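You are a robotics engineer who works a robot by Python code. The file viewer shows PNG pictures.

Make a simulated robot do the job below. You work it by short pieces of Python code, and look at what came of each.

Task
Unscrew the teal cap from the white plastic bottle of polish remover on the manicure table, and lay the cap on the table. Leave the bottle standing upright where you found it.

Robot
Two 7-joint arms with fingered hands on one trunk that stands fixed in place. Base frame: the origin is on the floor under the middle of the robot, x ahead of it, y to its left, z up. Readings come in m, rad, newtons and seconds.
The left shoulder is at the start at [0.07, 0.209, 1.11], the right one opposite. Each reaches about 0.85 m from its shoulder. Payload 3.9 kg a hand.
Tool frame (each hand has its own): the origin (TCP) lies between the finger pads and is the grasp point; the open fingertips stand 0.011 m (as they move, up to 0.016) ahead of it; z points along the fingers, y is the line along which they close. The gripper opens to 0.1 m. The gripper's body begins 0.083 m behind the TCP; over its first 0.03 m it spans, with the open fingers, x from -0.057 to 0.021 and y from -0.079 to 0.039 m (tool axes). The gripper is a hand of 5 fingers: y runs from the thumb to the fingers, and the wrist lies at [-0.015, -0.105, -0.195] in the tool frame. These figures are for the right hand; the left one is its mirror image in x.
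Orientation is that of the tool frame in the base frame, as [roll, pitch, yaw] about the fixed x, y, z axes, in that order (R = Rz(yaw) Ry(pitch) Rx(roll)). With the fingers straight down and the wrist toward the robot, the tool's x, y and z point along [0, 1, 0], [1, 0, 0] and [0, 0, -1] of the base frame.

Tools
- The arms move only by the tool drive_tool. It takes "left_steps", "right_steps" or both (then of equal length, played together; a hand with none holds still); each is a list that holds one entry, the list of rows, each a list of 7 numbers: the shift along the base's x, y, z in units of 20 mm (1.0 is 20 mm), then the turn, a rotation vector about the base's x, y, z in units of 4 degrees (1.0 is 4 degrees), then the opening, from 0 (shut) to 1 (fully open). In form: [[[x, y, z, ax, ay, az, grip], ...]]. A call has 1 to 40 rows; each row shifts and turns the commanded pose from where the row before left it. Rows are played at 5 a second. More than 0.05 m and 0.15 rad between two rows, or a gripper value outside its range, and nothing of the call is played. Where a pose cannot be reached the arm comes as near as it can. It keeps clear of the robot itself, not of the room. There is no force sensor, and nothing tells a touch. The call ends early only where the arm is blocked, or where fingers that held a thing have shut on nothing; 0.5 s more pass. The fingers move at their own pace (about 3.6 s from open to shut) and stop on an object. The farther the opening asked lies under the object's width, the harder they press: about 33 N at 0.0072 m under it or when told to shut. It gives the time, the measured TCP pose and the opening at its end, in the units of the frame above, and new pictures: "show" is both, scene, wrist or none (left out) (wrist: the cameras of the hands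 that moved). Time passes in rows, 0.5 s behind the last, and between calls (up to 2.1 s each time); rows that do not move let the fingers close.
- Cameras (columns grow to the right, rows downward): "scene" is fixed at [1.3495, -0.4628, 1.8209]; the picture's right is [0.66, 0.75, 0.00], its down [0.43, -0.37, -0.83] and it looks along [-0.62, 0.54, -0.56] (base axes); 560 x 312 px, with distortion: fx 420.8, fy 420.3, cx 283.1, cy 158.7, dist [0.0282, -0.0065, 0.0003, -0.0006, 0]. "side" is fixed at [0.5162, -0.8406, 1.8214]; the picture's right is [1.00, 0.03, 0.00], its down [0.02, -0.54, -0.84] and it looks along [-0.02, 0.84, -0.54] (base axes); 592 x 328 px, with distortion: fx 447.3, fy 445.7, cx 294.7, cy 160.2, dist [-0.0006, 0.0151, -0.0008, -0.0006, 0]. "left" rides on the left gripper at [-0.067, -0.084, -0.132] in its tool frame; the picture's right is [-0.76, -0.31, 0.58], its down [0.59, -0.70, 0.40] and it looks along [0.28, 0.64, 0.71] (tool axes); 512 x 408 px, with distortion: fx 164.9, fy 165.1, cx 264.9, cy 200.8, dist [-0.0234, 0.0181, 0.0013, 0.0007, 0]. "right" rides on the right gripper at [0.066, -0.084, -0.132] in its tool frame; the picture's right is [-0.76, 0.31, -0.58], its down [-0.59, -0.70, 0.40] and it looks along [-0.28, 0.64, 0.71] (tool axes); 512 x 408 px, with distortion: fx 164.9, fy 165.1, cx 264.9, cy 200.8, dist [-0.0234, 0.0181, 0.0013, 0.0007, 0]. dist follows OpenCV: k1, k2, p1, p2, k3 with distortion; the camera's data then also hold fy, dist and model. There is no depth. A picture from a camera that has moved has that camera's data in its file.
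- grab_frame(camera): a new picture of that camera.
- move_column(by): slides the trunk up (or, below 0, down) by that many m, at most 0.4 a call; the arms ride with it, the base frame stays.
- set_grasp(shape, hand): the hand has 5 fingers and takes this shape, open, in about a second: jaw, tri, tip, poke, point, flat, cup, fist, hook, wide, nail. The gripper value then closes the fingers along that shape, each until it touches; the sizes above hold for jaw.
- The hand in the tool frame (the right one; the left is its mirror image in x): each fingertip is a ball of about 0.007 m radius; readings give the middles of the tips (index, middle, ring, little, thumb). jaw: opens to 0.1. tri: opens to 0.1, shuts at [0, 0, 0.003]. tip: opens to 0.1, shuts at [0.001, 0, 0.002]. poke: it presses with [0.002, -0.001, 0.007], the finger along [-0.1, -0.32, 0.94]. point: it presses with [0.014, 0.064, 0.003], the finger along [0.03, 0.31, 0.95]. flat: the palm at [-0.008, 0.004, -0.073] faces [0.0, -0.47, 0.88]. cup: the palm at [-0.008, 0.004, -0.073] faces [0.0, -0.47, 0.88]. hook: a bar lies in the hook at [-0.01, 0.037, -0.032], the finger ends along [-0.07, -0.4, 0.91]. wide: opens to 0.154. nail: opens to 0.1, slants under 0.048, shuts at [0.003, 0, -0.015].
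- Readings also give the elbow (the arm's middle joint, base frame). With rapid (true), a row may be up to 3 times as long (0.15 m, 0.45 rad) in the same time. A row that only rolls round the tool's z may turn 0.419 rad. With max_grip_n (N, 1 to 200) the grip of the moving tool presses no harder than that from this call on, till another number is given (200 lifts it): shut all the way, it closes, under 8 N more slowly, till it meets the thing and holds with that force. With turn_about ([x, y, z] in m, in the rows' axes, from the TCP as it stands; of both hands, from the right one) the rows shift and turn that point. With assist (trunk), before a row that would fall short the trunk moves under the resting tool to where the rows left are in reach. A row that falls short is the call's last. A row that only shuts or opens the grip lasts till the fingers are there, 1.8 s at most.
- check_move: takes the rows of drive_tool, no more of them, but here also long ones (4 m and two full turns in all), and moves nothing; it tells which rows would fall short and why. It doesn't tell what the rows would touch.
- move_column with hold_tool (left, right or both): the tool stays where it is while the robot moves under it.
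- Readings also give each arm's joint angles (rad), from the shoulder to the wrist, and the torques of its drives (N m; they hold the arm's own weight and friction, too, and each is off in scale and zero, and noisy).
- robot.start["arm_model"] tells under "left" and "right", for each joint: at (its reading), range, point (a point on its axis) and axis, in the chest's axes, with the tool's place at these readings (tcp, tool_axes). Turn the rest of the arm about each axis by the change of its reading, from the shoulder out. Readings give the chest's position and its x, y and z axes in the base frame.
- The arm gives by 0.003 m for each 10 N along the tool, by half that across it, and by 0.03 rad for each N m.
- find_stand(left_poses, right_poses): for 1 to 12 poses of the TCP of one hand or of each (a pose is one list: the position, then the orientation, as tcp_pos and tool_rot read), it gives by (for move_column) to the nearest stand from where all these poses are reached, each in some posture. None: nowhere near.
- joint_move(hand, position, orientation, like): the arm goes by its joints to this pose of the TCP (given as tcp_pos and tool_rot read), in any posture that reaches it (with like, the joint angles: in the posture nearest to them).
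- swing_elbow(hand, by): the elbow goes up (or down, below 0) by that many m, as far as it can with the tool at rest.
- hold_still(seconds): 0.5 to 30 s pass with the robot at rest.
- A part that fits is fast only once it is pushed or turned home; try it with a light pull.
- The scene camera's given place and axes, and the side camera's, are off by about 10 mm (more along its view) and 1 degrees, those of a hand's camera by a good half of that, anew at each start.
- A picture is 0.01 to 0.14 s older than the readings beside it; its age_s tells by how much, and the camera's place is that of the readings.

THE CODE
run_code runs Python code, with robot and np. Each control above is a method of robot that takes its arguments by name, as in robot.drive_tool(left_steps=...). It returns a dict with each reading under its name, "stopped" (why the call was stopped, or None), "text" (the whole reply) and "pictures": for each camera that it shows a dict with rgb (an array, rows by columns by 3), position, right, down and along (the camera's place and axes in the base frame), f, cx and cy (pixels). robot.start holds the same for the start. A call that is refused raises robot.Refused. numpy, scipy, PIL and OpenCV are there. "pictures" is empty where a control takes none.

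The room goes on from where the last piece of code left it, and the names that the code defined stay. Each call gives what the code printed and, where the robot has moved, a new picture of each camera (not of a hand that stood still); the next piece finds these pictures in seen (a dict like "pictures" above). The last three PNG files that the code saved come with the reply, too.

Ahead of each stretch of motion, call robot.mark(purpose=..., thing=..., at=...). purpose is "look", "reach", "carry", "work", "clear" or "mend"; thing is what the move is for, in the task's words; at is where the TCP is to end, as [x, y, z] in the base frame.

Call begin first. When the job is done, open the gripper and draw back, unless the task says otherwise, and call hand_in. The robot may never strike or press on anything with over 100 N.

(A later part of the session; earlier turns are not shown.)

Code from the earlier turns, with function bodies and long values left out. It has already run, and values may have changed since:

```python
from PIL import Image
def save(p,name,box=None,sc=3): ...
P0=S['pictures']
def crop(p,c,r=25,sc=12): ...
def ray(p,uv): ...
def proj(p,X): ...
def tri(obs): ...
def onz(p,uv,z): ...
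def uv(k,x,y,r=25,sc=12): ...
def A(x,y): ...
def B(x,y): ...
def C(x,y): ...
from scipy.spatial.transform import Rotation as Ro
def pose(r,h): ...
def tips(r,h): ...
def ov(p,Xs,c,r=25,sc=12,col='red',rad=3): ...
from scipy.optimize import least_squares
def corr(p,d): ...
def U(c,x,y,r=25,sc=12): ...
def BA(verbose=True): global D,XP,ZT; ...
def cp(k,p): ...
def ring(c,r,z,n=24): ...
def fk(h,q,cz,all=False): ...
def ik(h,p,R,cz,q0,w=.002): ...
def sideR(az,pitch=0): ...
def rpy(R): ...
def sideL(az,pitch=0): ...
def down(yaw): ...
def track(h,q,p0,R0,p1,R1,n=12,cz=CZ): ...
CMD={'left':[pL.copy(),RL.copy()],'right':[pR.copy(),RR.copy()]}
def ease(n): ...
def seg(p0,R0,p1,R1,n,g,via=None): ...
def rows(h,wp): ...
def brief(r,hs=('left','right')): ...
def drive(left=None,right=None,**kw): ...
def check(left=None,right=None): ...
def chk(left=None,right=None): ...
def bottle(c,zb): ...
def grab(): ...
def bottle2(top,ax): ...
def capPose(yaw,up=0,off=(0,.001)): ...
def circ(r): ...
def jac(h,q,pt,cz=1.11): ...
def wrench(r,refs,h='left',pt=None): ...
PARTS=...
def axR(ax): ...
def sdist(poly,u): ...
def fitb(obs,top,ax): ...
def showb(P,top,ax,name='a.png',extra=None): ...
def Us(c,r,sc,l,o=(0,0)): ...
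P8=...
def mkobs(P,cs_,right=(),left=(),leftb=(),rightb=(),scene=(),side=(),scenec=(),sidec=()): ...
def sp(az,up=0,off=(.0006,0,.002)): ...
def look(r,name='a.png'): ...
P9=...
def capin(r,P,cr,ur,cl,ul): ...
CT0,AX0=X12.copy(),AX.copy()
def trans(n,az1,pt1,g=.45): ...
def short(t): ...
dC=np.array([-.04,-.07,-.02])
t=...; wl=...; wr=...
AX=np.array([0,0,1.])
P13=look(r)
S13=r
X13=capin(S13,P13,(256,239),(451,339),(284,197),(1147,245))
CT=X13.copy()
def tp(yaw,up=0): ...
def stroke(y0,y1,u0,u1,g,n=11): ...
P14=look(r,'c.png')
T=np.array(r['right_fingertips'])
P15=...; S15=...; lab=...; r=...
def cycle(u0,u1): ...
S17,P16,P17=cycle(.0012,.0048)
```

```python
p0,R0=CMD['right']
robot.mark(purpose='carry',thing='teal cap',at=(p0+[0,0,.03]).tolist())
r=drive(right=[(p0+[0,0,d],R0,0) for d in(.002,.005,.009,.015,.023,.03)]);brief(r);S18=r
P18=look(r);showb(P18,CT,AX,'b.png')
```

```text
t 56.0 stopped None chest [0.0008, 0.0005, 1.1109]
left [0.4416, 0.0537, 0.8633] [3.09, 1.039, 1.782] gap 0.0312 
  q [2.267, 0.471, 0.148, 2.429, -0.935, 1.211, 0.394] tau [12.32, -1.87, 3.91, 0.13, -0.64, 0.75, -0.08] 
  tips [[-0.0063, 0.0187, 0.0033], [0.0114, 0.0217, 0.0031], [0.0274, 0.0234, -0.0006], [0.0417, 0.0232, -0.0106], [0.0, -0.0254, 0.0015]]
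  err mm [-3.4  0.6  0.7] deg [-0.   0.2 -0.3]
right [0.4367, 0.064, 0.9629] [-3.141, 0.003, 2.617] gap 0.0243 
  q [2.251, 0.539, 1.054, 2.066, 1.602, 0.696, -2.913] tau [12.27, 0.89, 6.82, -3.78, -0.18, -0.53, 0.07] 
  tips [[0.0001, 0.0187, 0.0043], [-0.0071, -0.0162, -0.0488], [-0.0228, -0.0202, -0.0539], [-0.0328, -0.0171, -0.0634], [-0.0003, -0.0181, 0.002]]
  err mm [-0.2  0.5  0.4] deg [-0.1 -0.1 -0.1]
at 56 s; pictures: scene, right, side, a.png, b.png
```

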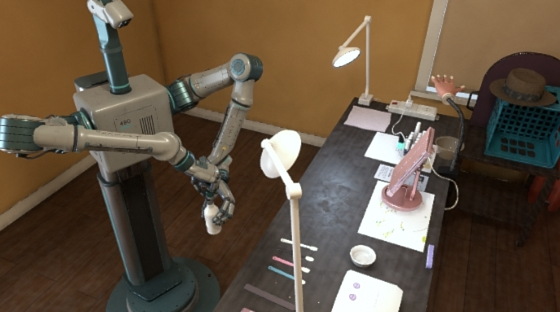

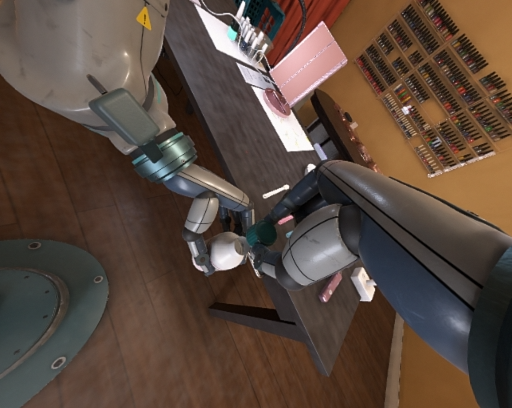

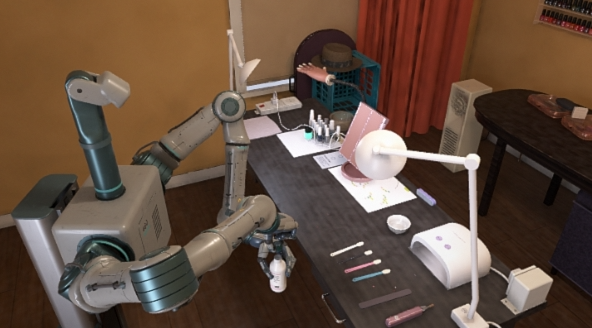

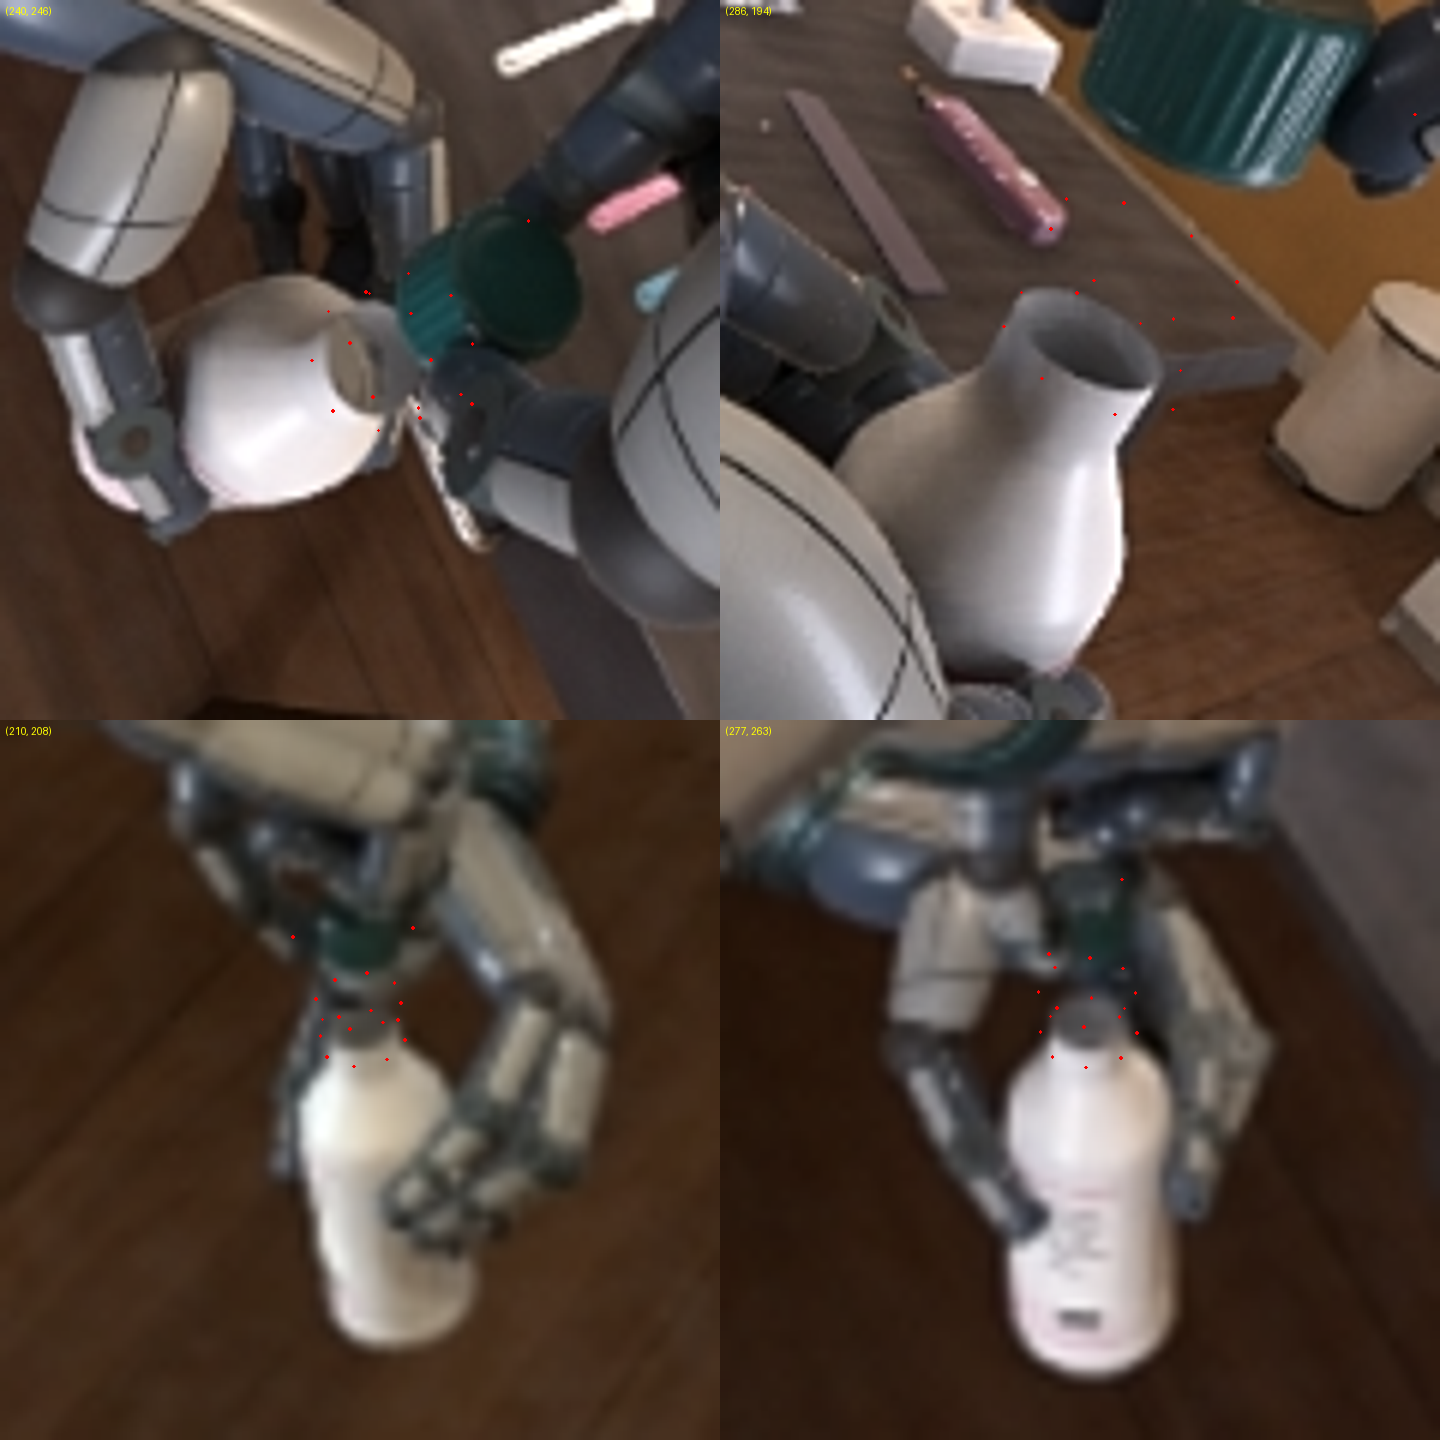

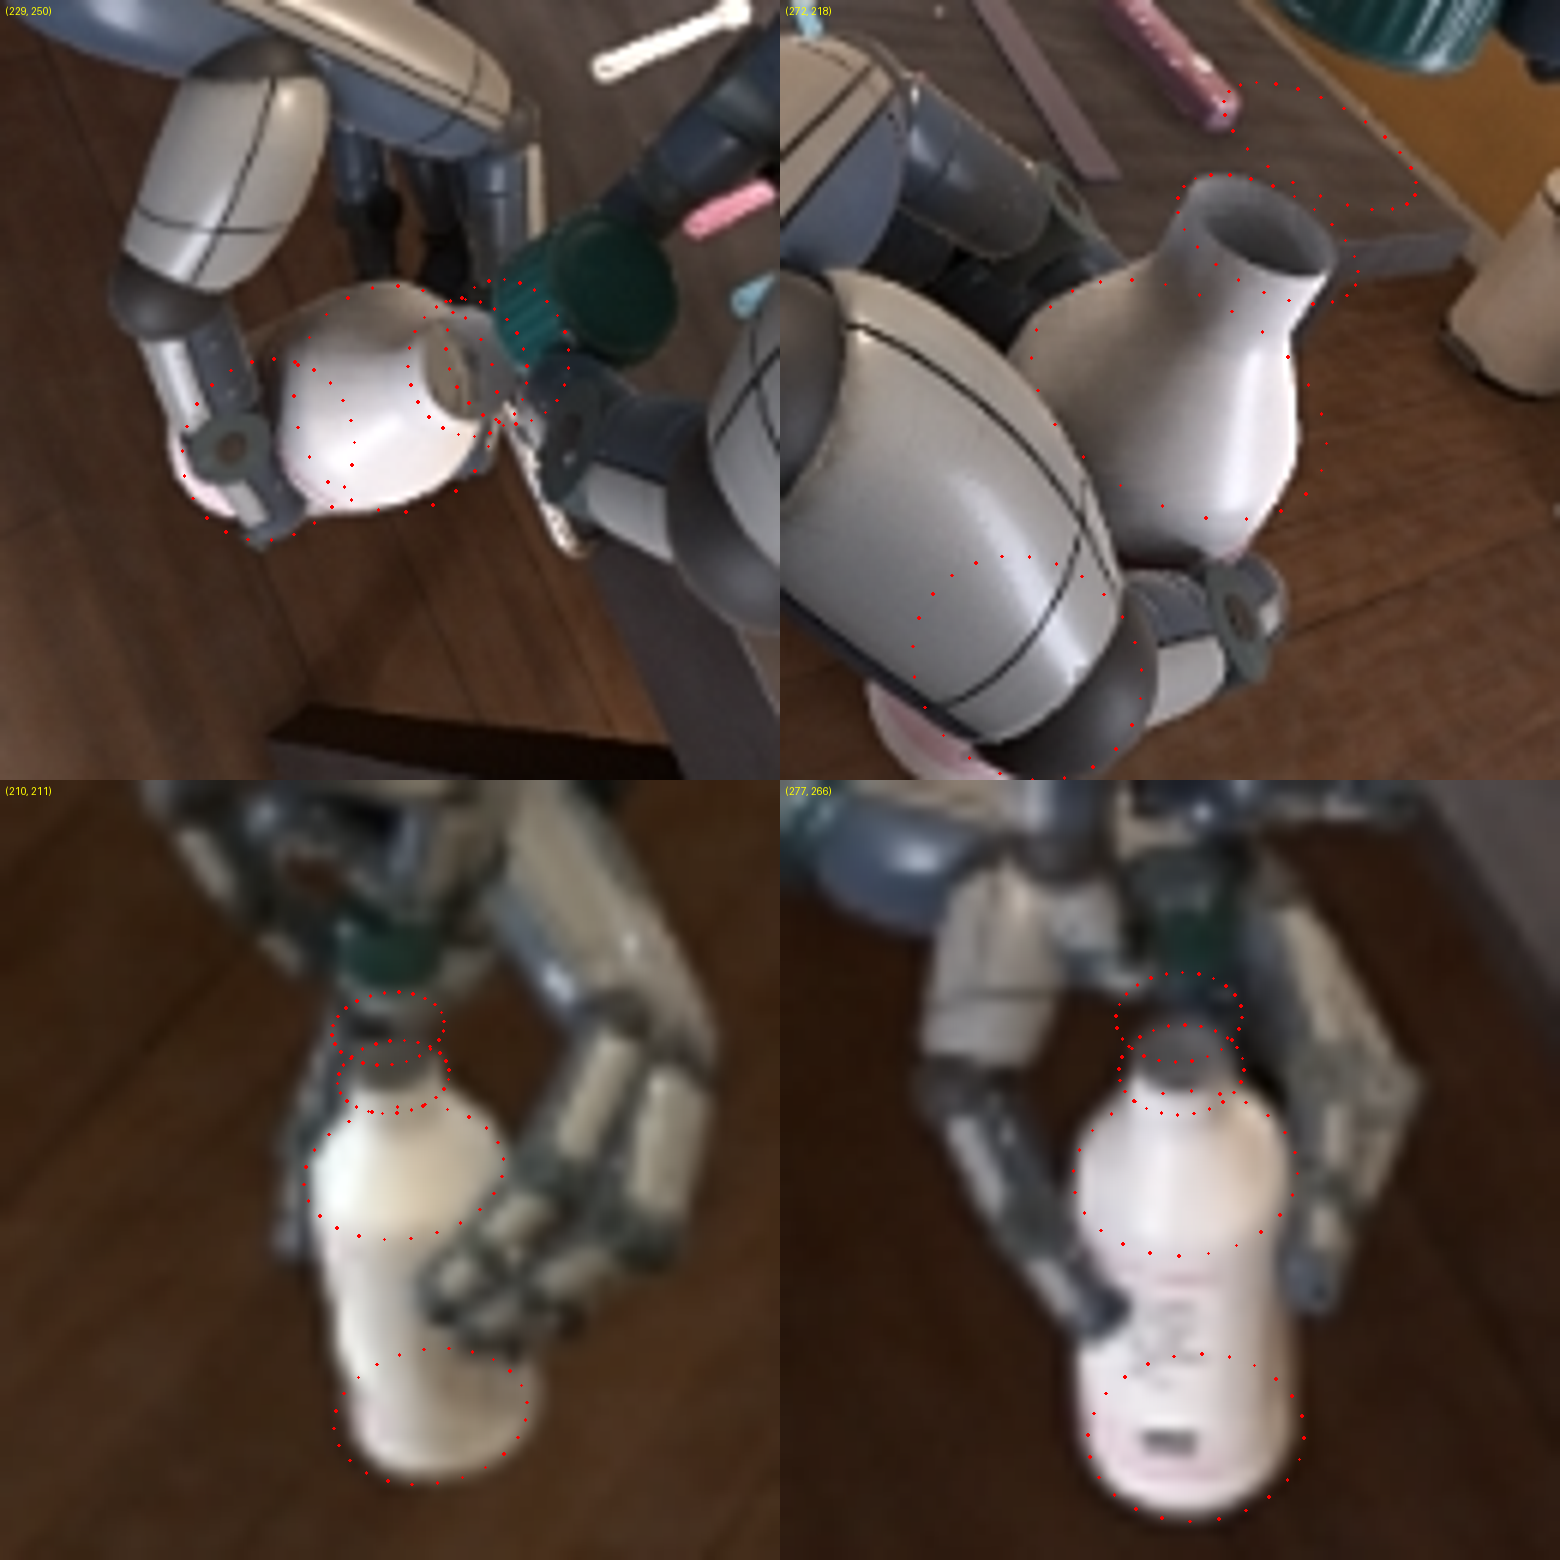

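```python
obs=mkobs(P18,[(229,250),(272,218),(210,211),(277,266)],leftb=[(868,695),(885,745),(925,778),(1300,430),(1035,322),(1285,490)],rightb=[(168,460),(195,507),(380,283),(360,514),(290,310),(430,500)],
 scene=[(310,1200),(327,1300),(348,1420),(385,1468),(440,1478),(505,1455),(544,1390)],side=[(1076,1190),(1076,1380),(1080,1450),(1120,1497),(1185,1516),(1255,1496),(1297,1420),(1296,1350),(1286,1170)])
Xm,e=tri([(cp('right',P18['right']),U((229,250),468,365,65,6)),(cp('left',P18['left']),U((272,218),1262-780,226,65,6)),(cp('side',P18['side']),U((277,266),1182-780,1055-780,30,13)),(cp('scene',P18['scene']),U((210,211),397,1060-780,30,13))]);print('mouth',Xm,e)
T18,A18=fitb(obs,CT,AX);d=Xm-T18;print(d@A18,d-(d@A18)*A18)
def f(x):
    a=np.r_[x[3:],1];a/=np.linalg.norm(a);Rb=axR(a);d=Xm-x[:3]
    return np.concatenate([sdist(proj(p,x[:3]+PARTS[n]@Rb.T),np.array(u))/s for p,n,u,s in obs]+[(d-(d@a)*a)/.0006])
o=least_squares(f,np.r_[T18,A18[:2]],loss='soft_l1',x_scale=[.001]*3+[.01]*2);T18=o.x[:3];A18=np.r_[o.x[3:],1];A18/=np.linalg.norm(A18);print(T18,A18,o.fun.std())
showb(P18,T18,A18,'a.png')
pr,Rr_=pose(S18,'right')
Image.fromarray(np.hstack([ov(cp('right',P18['right']),[pr],(262,234),30,13),ov(cp('left',P18['left']),[pr],(312,140),39,10)])).save('b.png')
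for u in (A(304,890),A(359,948)): print(onz(cp('scene',P0['scene']),u,ZT))
```

```text
mouth [0.4356 0.0652 0.9182] [array([ 0.5, -1.5]), array([ 0.9, -0.4]), array([-0.4,  0.1]), array([-0.1,  0.4])]
top [0.439  0.0622 0.927 ] ax [ 0.0475 -0.0681  0.9965] tilt 4.8 rms 0.85
-0.009179986991157945 [-0.0029  0.0024  0.0003]
[0.436  0.0644 0.9271] [ 0.0211 -0.0482  0.9986] 0.9259884856250911
[0.7176 0.0976 0.7683]
[0.7832 0.0939 0.7683]
at 56 s; pictures: a.png, b.png
```

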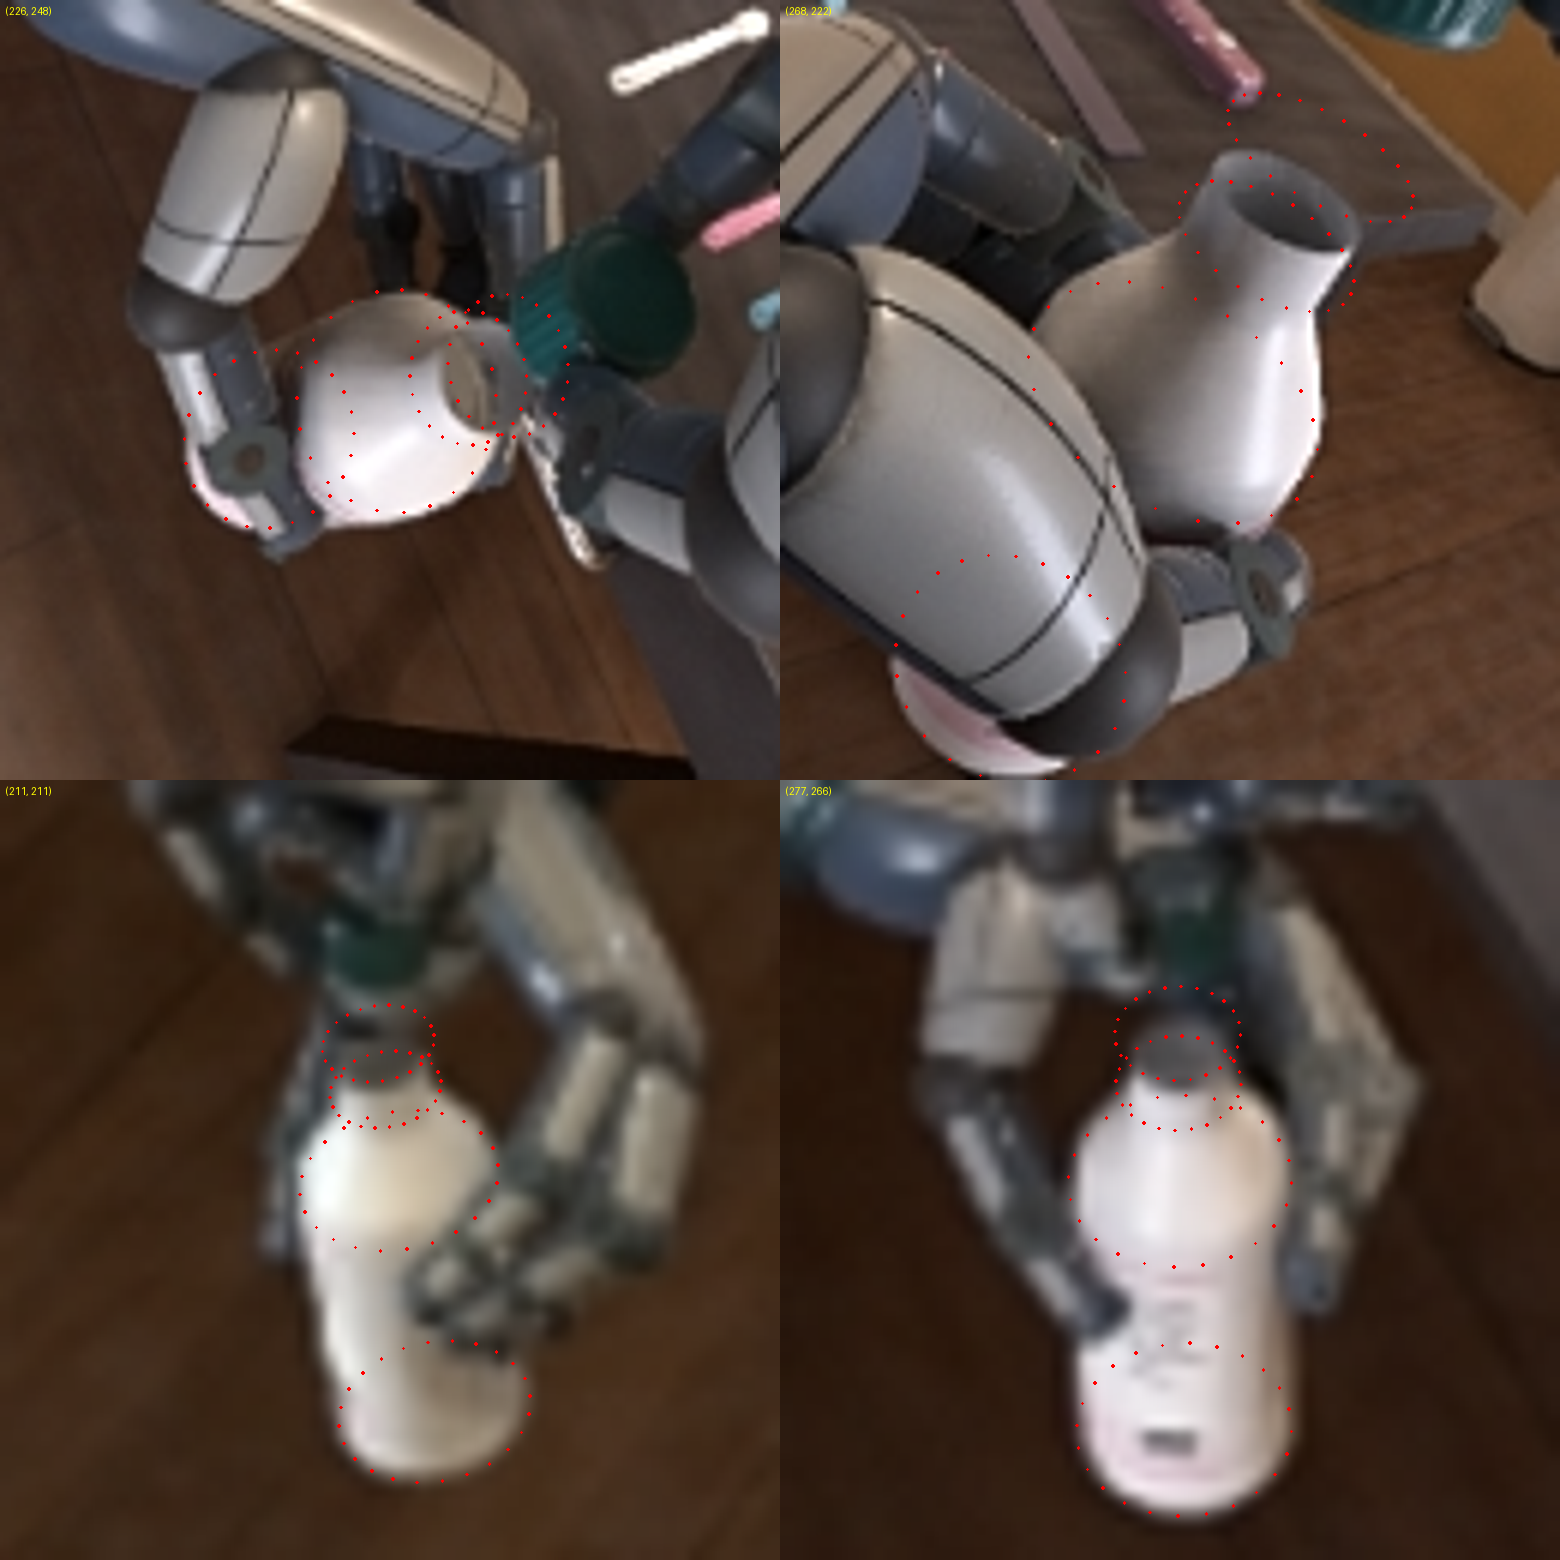

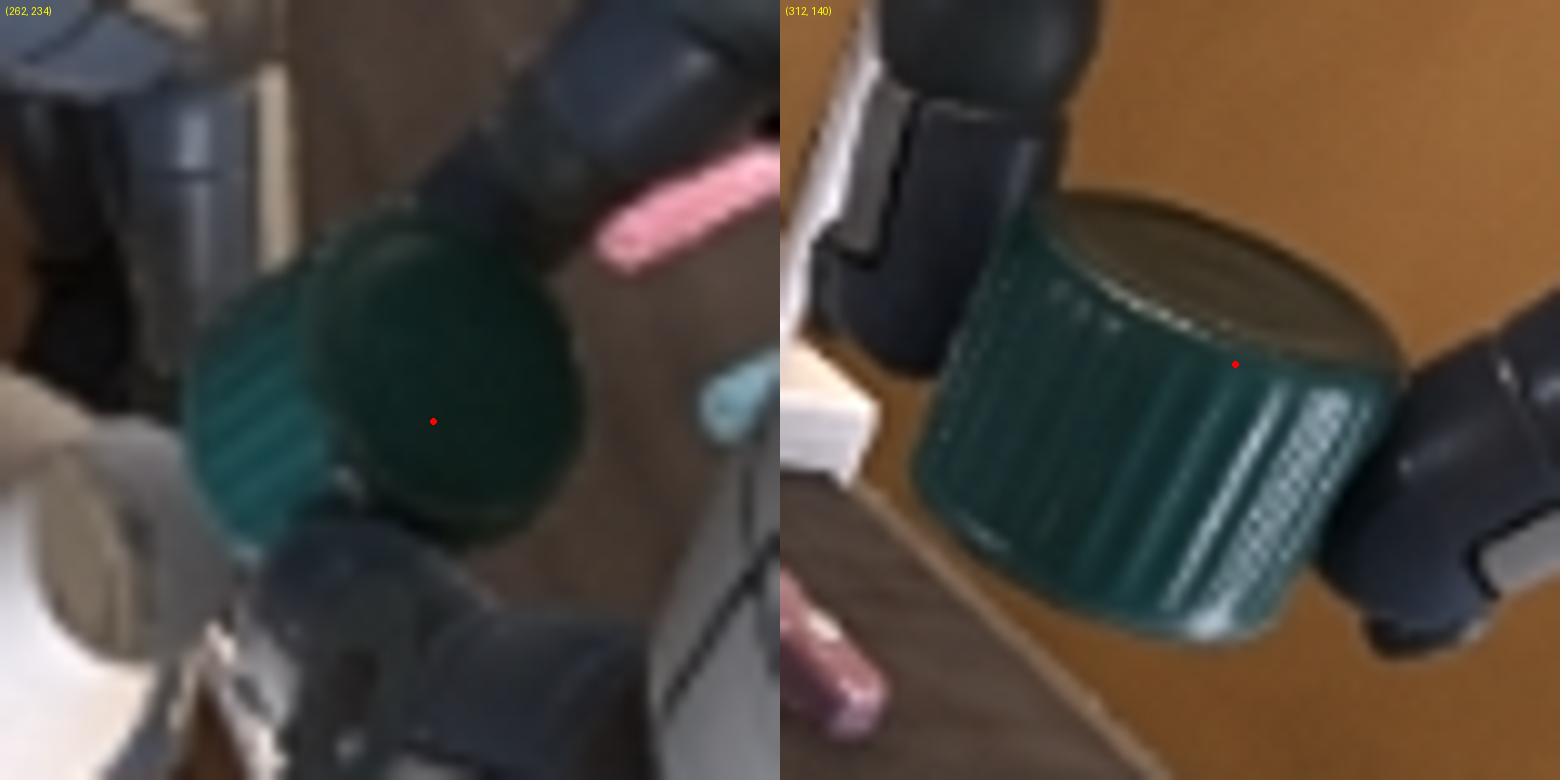

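```python
obsC=[(cp('right',P18['right']),'cap',Us((262,234),30,13,[(181,420),(215,320),(300,255),(400,208),(540,275),(586,400),(550,500),(470,552),(225,535)]),.6),
(cp('left',P18['left']),'cap',Us((312,140),39,10,[(910,475),(950,355),(1010,235),(1100,188),(1250,225),(1370,312),(1407,375),(1345,490),(1290,600),(1200,646),(1070,612),(960,552)],(780,0)),.6)]
TC,AC=fitb(obsC,pr+[0,0,.004],[0,0,1])
capTop=Rr_.T@(TC-pr);capAx=Rr_.T@AC;capBot=capTop-.0172*capAx;print('cap in tool',capTop,capAx,capBot)
for tt in np.array(S18['right_fingertips']): print('tip height over cap rim',(tt-capBot)@capAx)
pl,Rl=pose(S18,'left');baseL=Rl.T@(T18-.1362*A18-pl);axL=Rl.T@A18;print(baseL,axL)
RLF=Ro.from_euler('z',23,degrees=True).as_matrix()@axR(A18).T@Rl
B0=np.r_[XP['captop'][:2],ZT]
PLF=B0-RLF@baseL;print('left final',PLF)
Rd=down(115);RRF=axR(Rd@capAx).T@Rd
CP=np.array([.682,.078,ZT]);PRF=CP-RRF@capBot;print('right final',PRF,RRF)
n=22
p0,R0=CMD['left'];wl=seg(p0,R0,PLF+[0,0,.014],RLF,n,0,via=[p0+[0,.1,0],PLF+[-.02,-.06,.06]])
p0,R0=CMD['right'];wr=seg(p0,R0,PRF+[0,0,.016],RRF,n,0,via=[p0+[.07,-.01,0],PRF+[-.01,0,.1]])
for (a,Ra,_),(b,Rb,_) in list(zip(wl,wr))[::2]: print((a+Ra@baseL).round(3),(b+Rb@capBot).round(3),(b+Rb@np.array([-.015,-.105,-.195])).round(3))
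print(chk(left=wl+[(PLF,RLF,0)],right=wr+[(PRF,RRF,0)]))
```

```text
top [0.4349 0.0684 0.9668] ax [-0.1606  0.1031  0.9816] tilt 11.0 rms 1.03
cap in tool [ 0.0037  0.0029 -0.0039] [ 0.1877  0.0082 -0.9822] [0.0005 0.0028 0.013 ]
tip height over cap rim 0.008593773610651499
tip height over cap rim 0.05911172882440776
tip height over cap rim 0.06114116537443735
tip height over cap rim 0.06862014129185519
tip height over cap rim 0.010477415118177296
[ 0.0717 -0.0058  0.0202] [-0.8868  0.0343 -0.4608]
left final [0.58   0.4509 0.8414]
right final [0.6806 0.0741 0.7809] [[-0.4158  0.9066 -0.0719]
 [ 0.8899  0.4219  0.1736]
 [ 0.1877  0.0082 -0.9822]]
[0.437 0.074 0.79 ] [0.44  0.066 0.949] [ 0.4   -0.035  1.157]
[0.439 0.099 0.791] [0.458 0.064 0.948] [ 0.415 -0.037  1.155]
[0.447 0.139 0.794] [0.486 0.064 0.941] [ 0.439 -0.038  1.147]
[0.46  0.184 0.797] [0.518 0.064 0.93 ] [ 0.466 -0.037  1.136]
[0.476 0.232 0.801] [0.55  0.066 0.916] [ 0.495 -0.036  1.12 ]
[0.495 0.281 0.804] [0.582 0.068 0.898] [ 0.524 -0.033  1.102]
[0.514 0.328 0.805] [0.613 0.071 0.878] [ 0.55  -0.029  1.081]
[0.532 0.372 0.804] [0.639 0.074 0.856] [ 0.573 -0.026  1.058]
[0.548 0.411 0.8  ] [0.661 0.076 0.831] [ 0.591 -0.022  1.033]
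[0.561 0.442 0.793] [0.676 0.077 0.806] [ 0.603 -0.019  1.007]
[0.567 0.459 0.784] [0.682 0.078 0.787] [ 0.606 -0.018  0.988]
every row is in reach
at 56 s; pictures: scene, side
```

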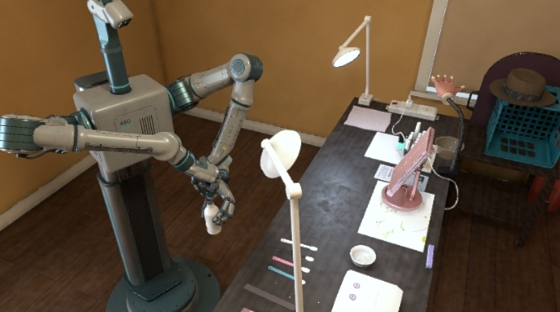

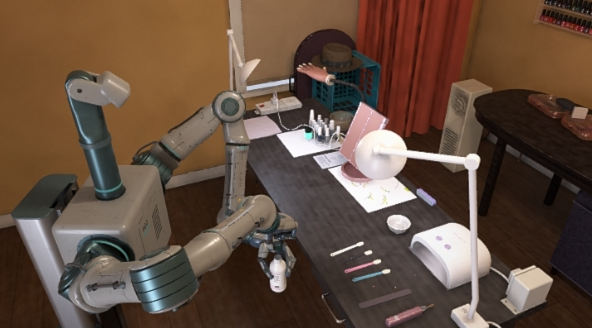

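```python
robot.mark(purpose='carry',thing='teal cap',at=PRF.tolist())
r=drive(left=wl,right=wr);brief(r);S19=r;P19=grab()
pl,Rl=pose(r,'left');a=Rl@axL;T19=pl+Rl@baseL+.1362*a
showb(P19,T19,a,'a.png')
pr,Rr_=pose(r,'right');M=np.vstack([pr+Rr_@capTop+PARTS['cap'][48::4]@axR(Rr_@capAx).T,ring(CP,.0135,ZT,12),[XP['bluetip'],XP['pinktip'],XP['whitebrushtip']]])
Image.fromarray(np.hstack([ov(cp('right',P19['right']),M,(230,230),100,5,rad=1.5),ov(cp('side',P19['side']),M,proj(cp('side',P19['side']),CP)[0],50,10,rad=1.5)])).save('b.png')
```

```text
t 60.7 stopped None chest [0.0008, 0.0008, 1.1107]
left [0.5765, 0.4524, 0.8564] [3.061, 1.089, 2.155] gap 0.0312 
  q [2.283, 0.798, -0.386, 1.59, -1.587, 1.054, 1.377] tau [13.58, -7.99, 1.99, -4.15, 0.44, 1.07, -0.13] 
  tips [[-0.0063, 0.0187, 0.0033], [0.011, 0.0208, 0.0023], [0.0277, 0.0233, -0.0008], [0.0417, 0.0232, -0.0106], [0.0, -0.0254, 0.0015]]
  err mm [-3.5  1.5  1. ] deg [ 0.2 -0.1 -0.2]
right [0.6804, 0.0738, 0.7992] [3.131, -0.185, 2.011] gap 0.0257 
  q [1.634, 0.108, 1.005, 0.972, 1.7, 0.56, -2.812] tau [19.02, -0.1, 5.64, -2.84, -0.19, -0.64, 0.08] 
  tips [[0.0, 0.0178, 0.0033], [-0.0071, -0.0162, -0.0488], [-0.0241, -0.019, -0.0552], [-0.0328, -0.0171, -0.0634], [0.0003, -0.0184, 0.0018]]
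  err mm [-0.2 -0.3  2.3] deg [-0.1 -0.2  0.2]
at 61 s; pictures: scene, right, left, side, a.png, b.png
```

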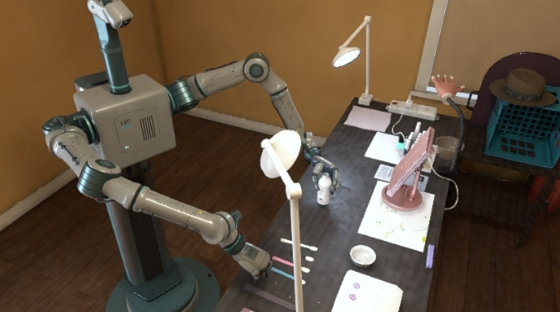

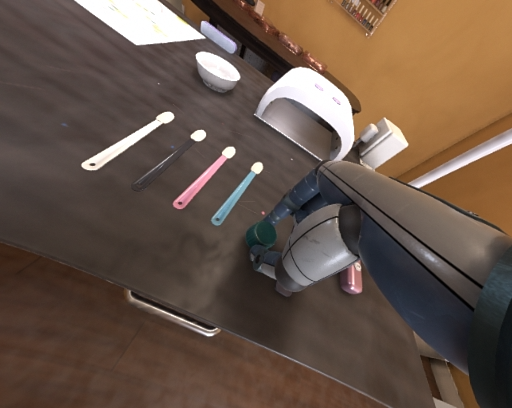

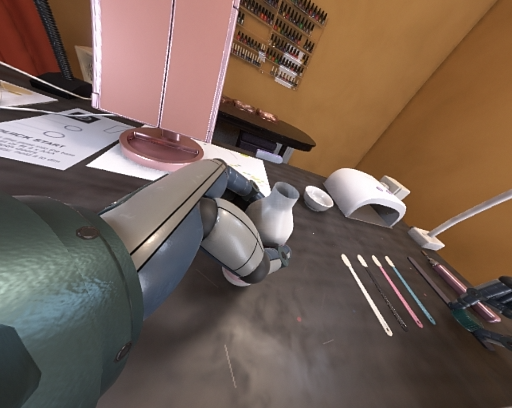

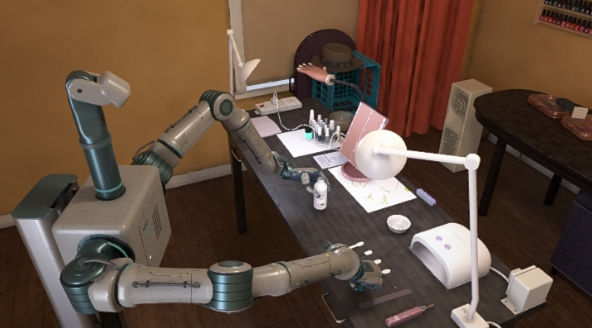

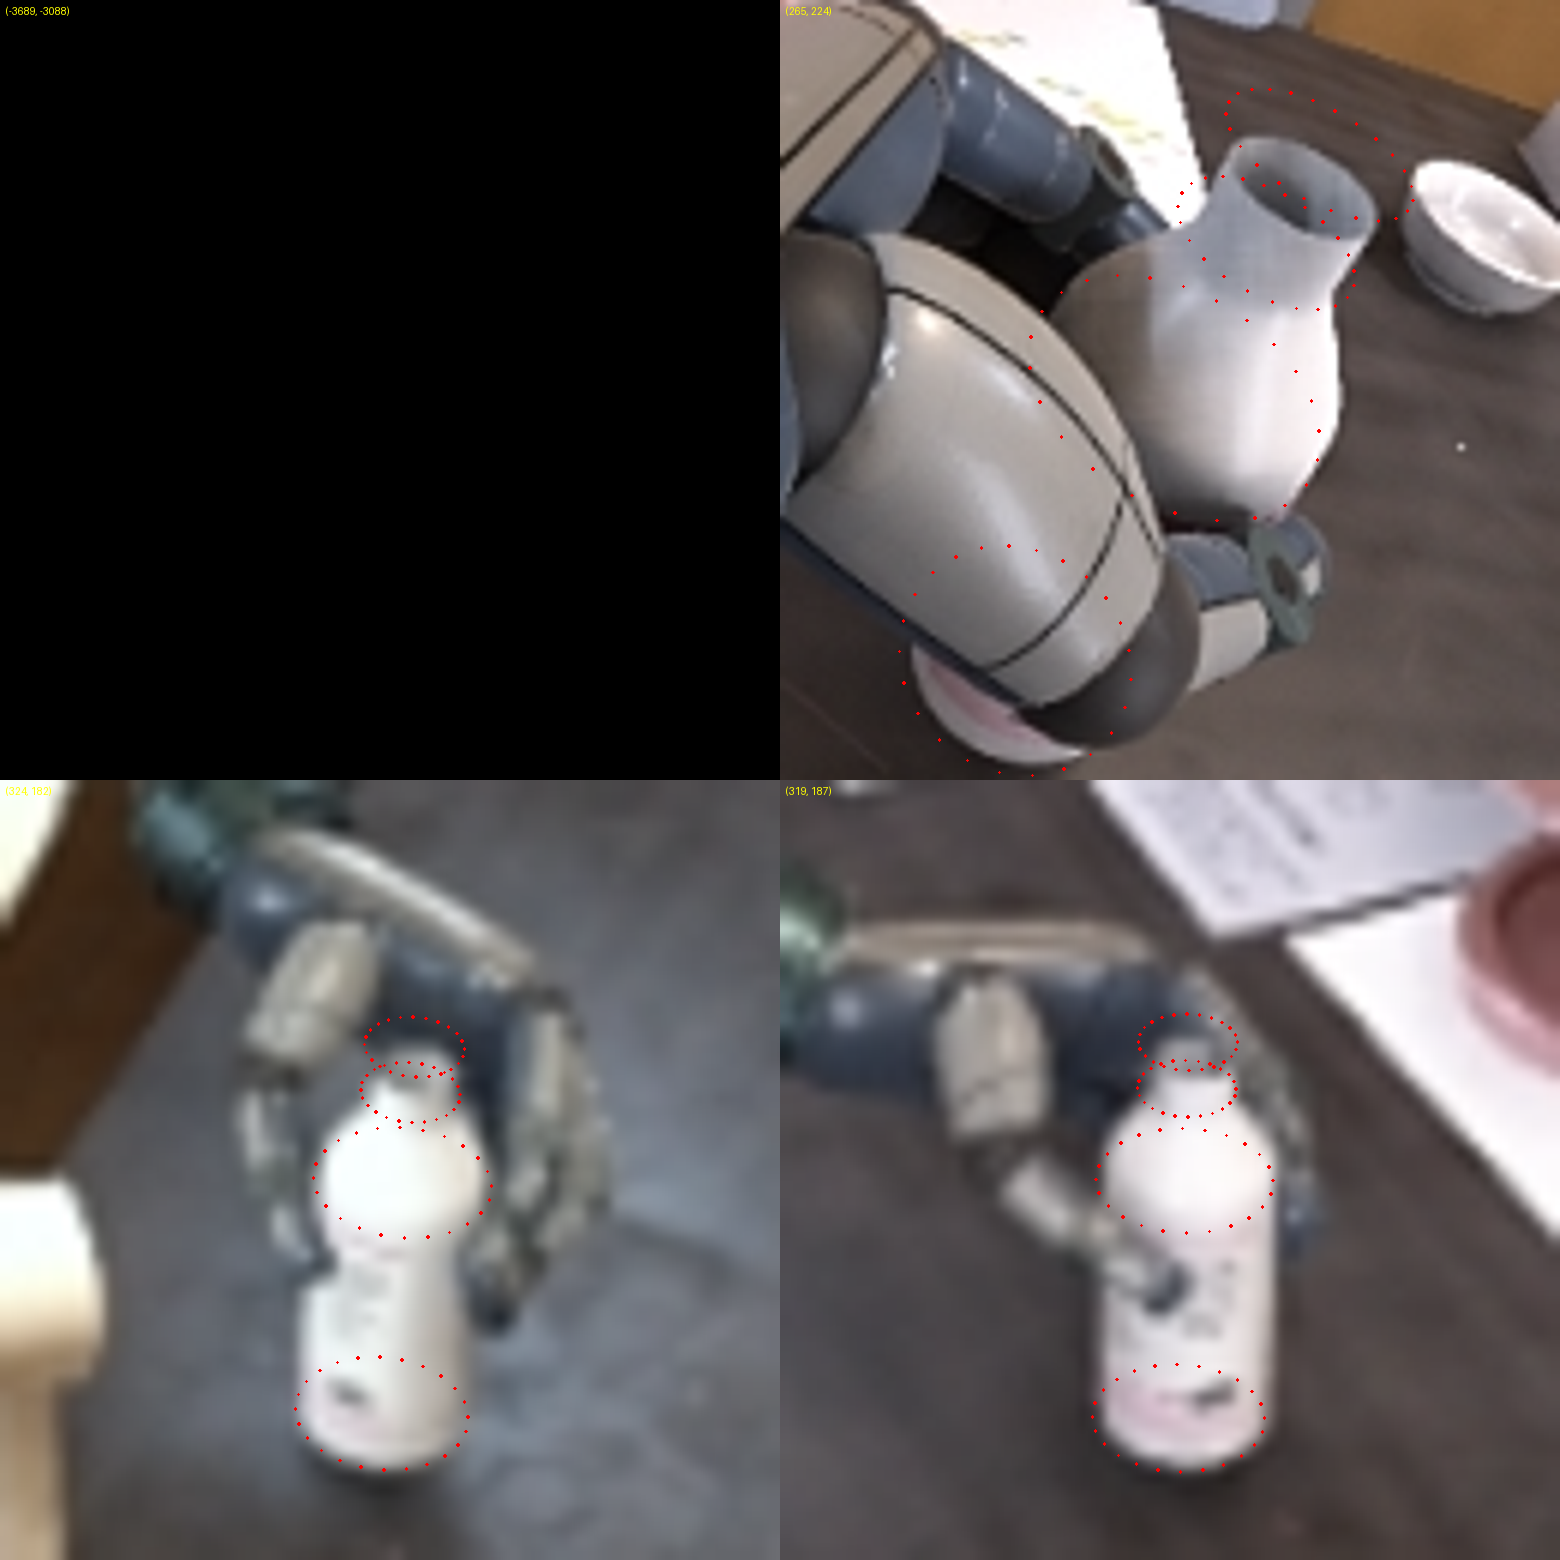

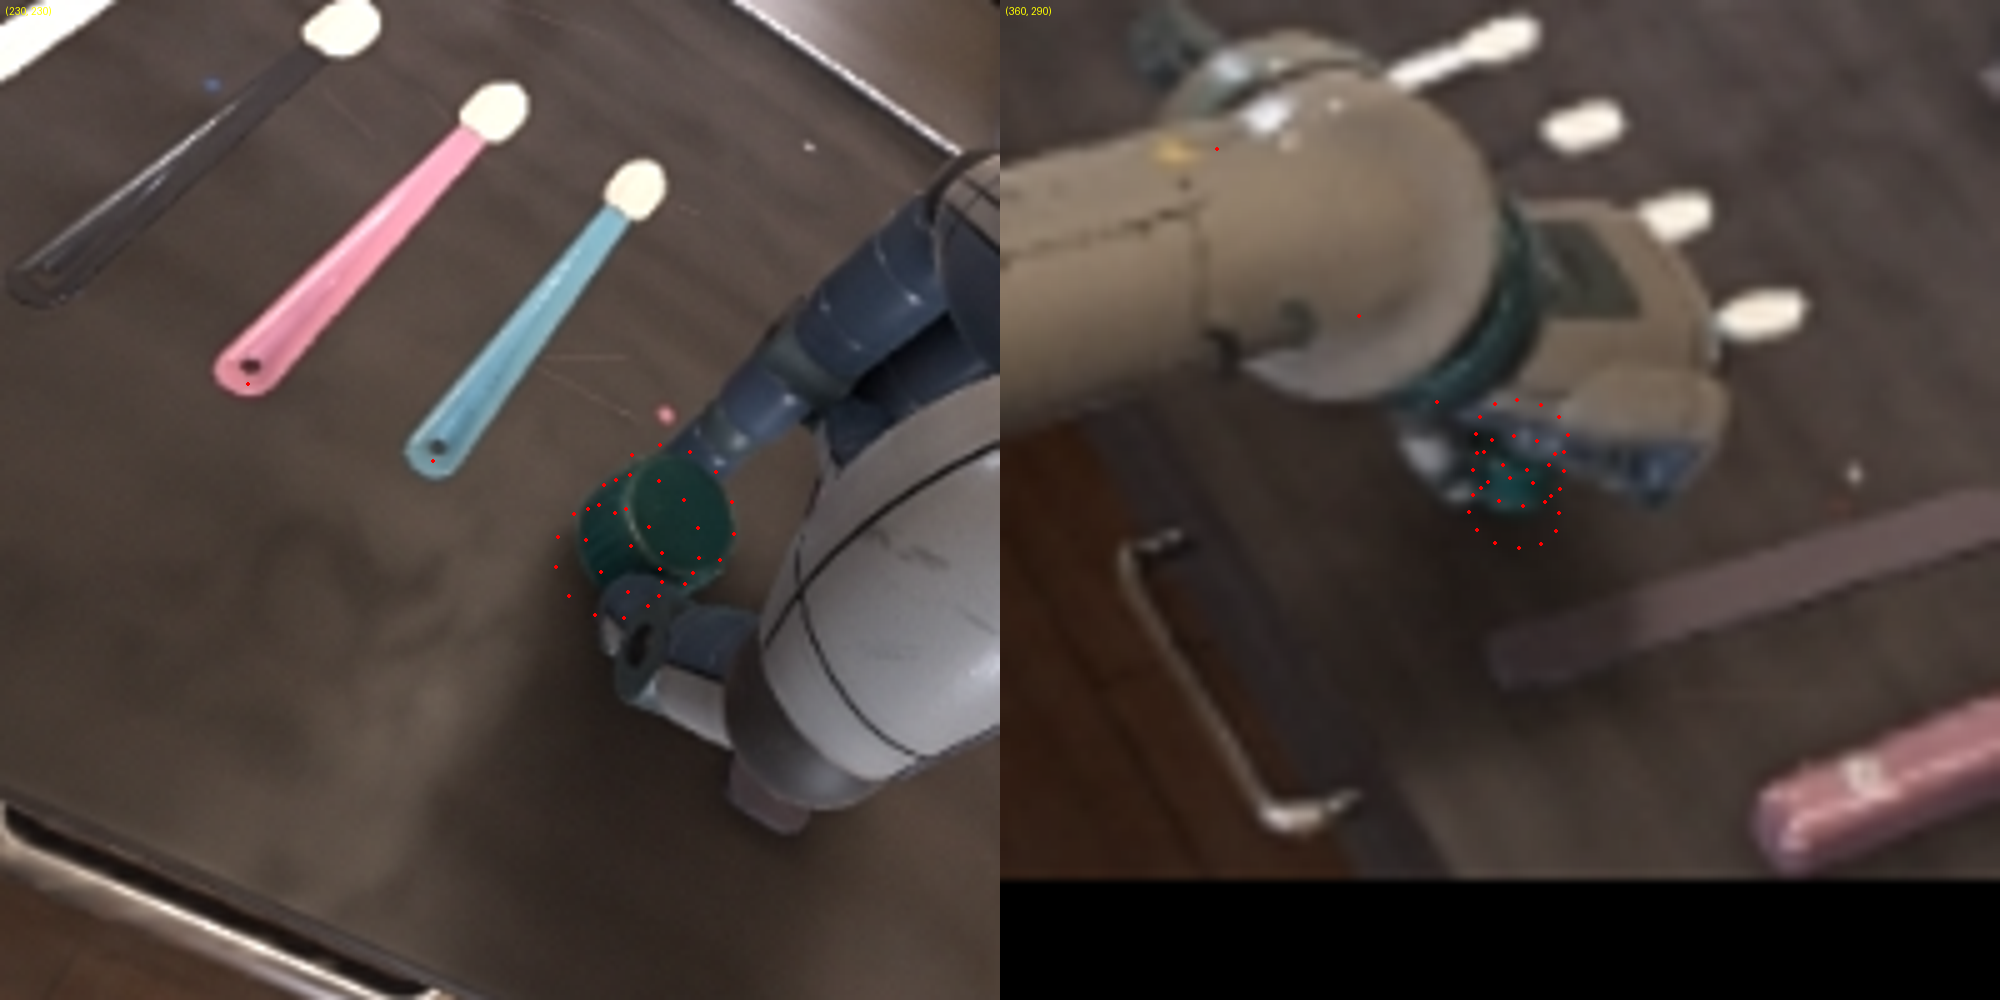

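```python
o=[(cp('right',P19['right']),U((230,230),666,413,100,5)),(cp('right',P8['right']),U((250,269),519,47,65,6)),(cp('scene',P0['scene']),A(304,890)),(cp('side',P0['side']),B(615,825)),(cp('left',P0['left']),C(1057,164))]
print(tri(o));print(tri(o[:2]))
o=[(cp('right',P19['right']),U((230,230),251,366,100,5)),(cp('right',P9['right']),U((267,241),423,255,60,6))];print(tri(o))
obs=mkobs(P19,[(0,0),(265,224),(324,182),(319,187)],leftb=[(913,660),(945,725),(1030,765),(1341,395),(1075,283)],
 scene=[(316,1180),(301,1330),(300,1410),(330,1455),(385,1470),(440,1455),(470,1400),(487,1180)],side=[(1101,1180),(1099,1340),(1100,1420),(1135,1460),(1185,1470),(1240,1455),(1274,1400),(1277,1280),(1275,1180)])
T19,A19=fitb(obs,T19,a);print('base',T19-.1362*A19,'model',pl+Rl@baseL,'goal',B0)
```

```text
(array([0.7201, 0.097 , 0.7702]), [array([0. , 0.4]), array([-0. , -0.2]), array([0.4, 0.2]), array([-0.3, -0.2]), array([ 0.4, -0.1])])
(array([0.7237, 0.0978, 0.7661]), [array([0.1, 0.1]), array([-0.,  0.])])
(array([0.6422, 0.156 , 0.7716]), [array([0.1, 1.4]), array([-0.6, -0.2])])
top [0.5651 0.4608 0.9222] ax [-0.0085 -0.0086  0.9999] tilt 0.7 rms 0.43
base [0.5663 0.4619 0.786 ] model [0.5648 0.4626 0.7833] goal [0.5682 0.4609 0.7683]
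at 61 s; pictures: none, as the robot has not moved
```

```python
robot.mark(purpose='carry',thing='teal cap',at=PRF.tolist())
r=drive(right=[(PRF+[0,0,d],RRF,0) for d in(.012,.007,.003,.0005,-.001)]);brief(r,['right']);S20=r;P20=grab()
def capview(r,P,name='b.png'):
    M=ring(CP,.0135,ZT,12)
    g=lambda x:(255*(x/255.)**.7).astype(np.uint8)
    Image.fromarray(g(np.hstack([ov(cp(k,P[k]),M,proj(cp(k,P[k]),CP+[0,0,.01])[0],*z,rad=1.3) for k,z in(('right',(50,6)),('side',(25,12)),('left',(30,10)))]))).save(name)
capview(r,P20)
```

```text
t 62.0 stopped None chest [0.0007, 0.0006, 1.1107]
right [0.6804, 0.0739, 0.7815] [3.131, -0.185, 2.011] gap 0.0258 
  q [1.588, 0.089, 1.009, 0.929, 1.698, 0.543, -2.824] tau [17.93, 0.31, 5.31, -2.43, -0.22, -0.62, 0.1] 
  tips [[0.0, 0.0178, 0.0033], [-0.0071, -0.0162, -0.0488], [-0.0241, -0.019, -0.0552], [-0.0328, -0.0171, -0.0634], [0.0003, -0.0184, 0.0018]]
  err mm [-0.2 -0.2  1.6] deg [-0.1 -0.2  0.2]
at 62 s; pictures: scene, right, side, b.png
```

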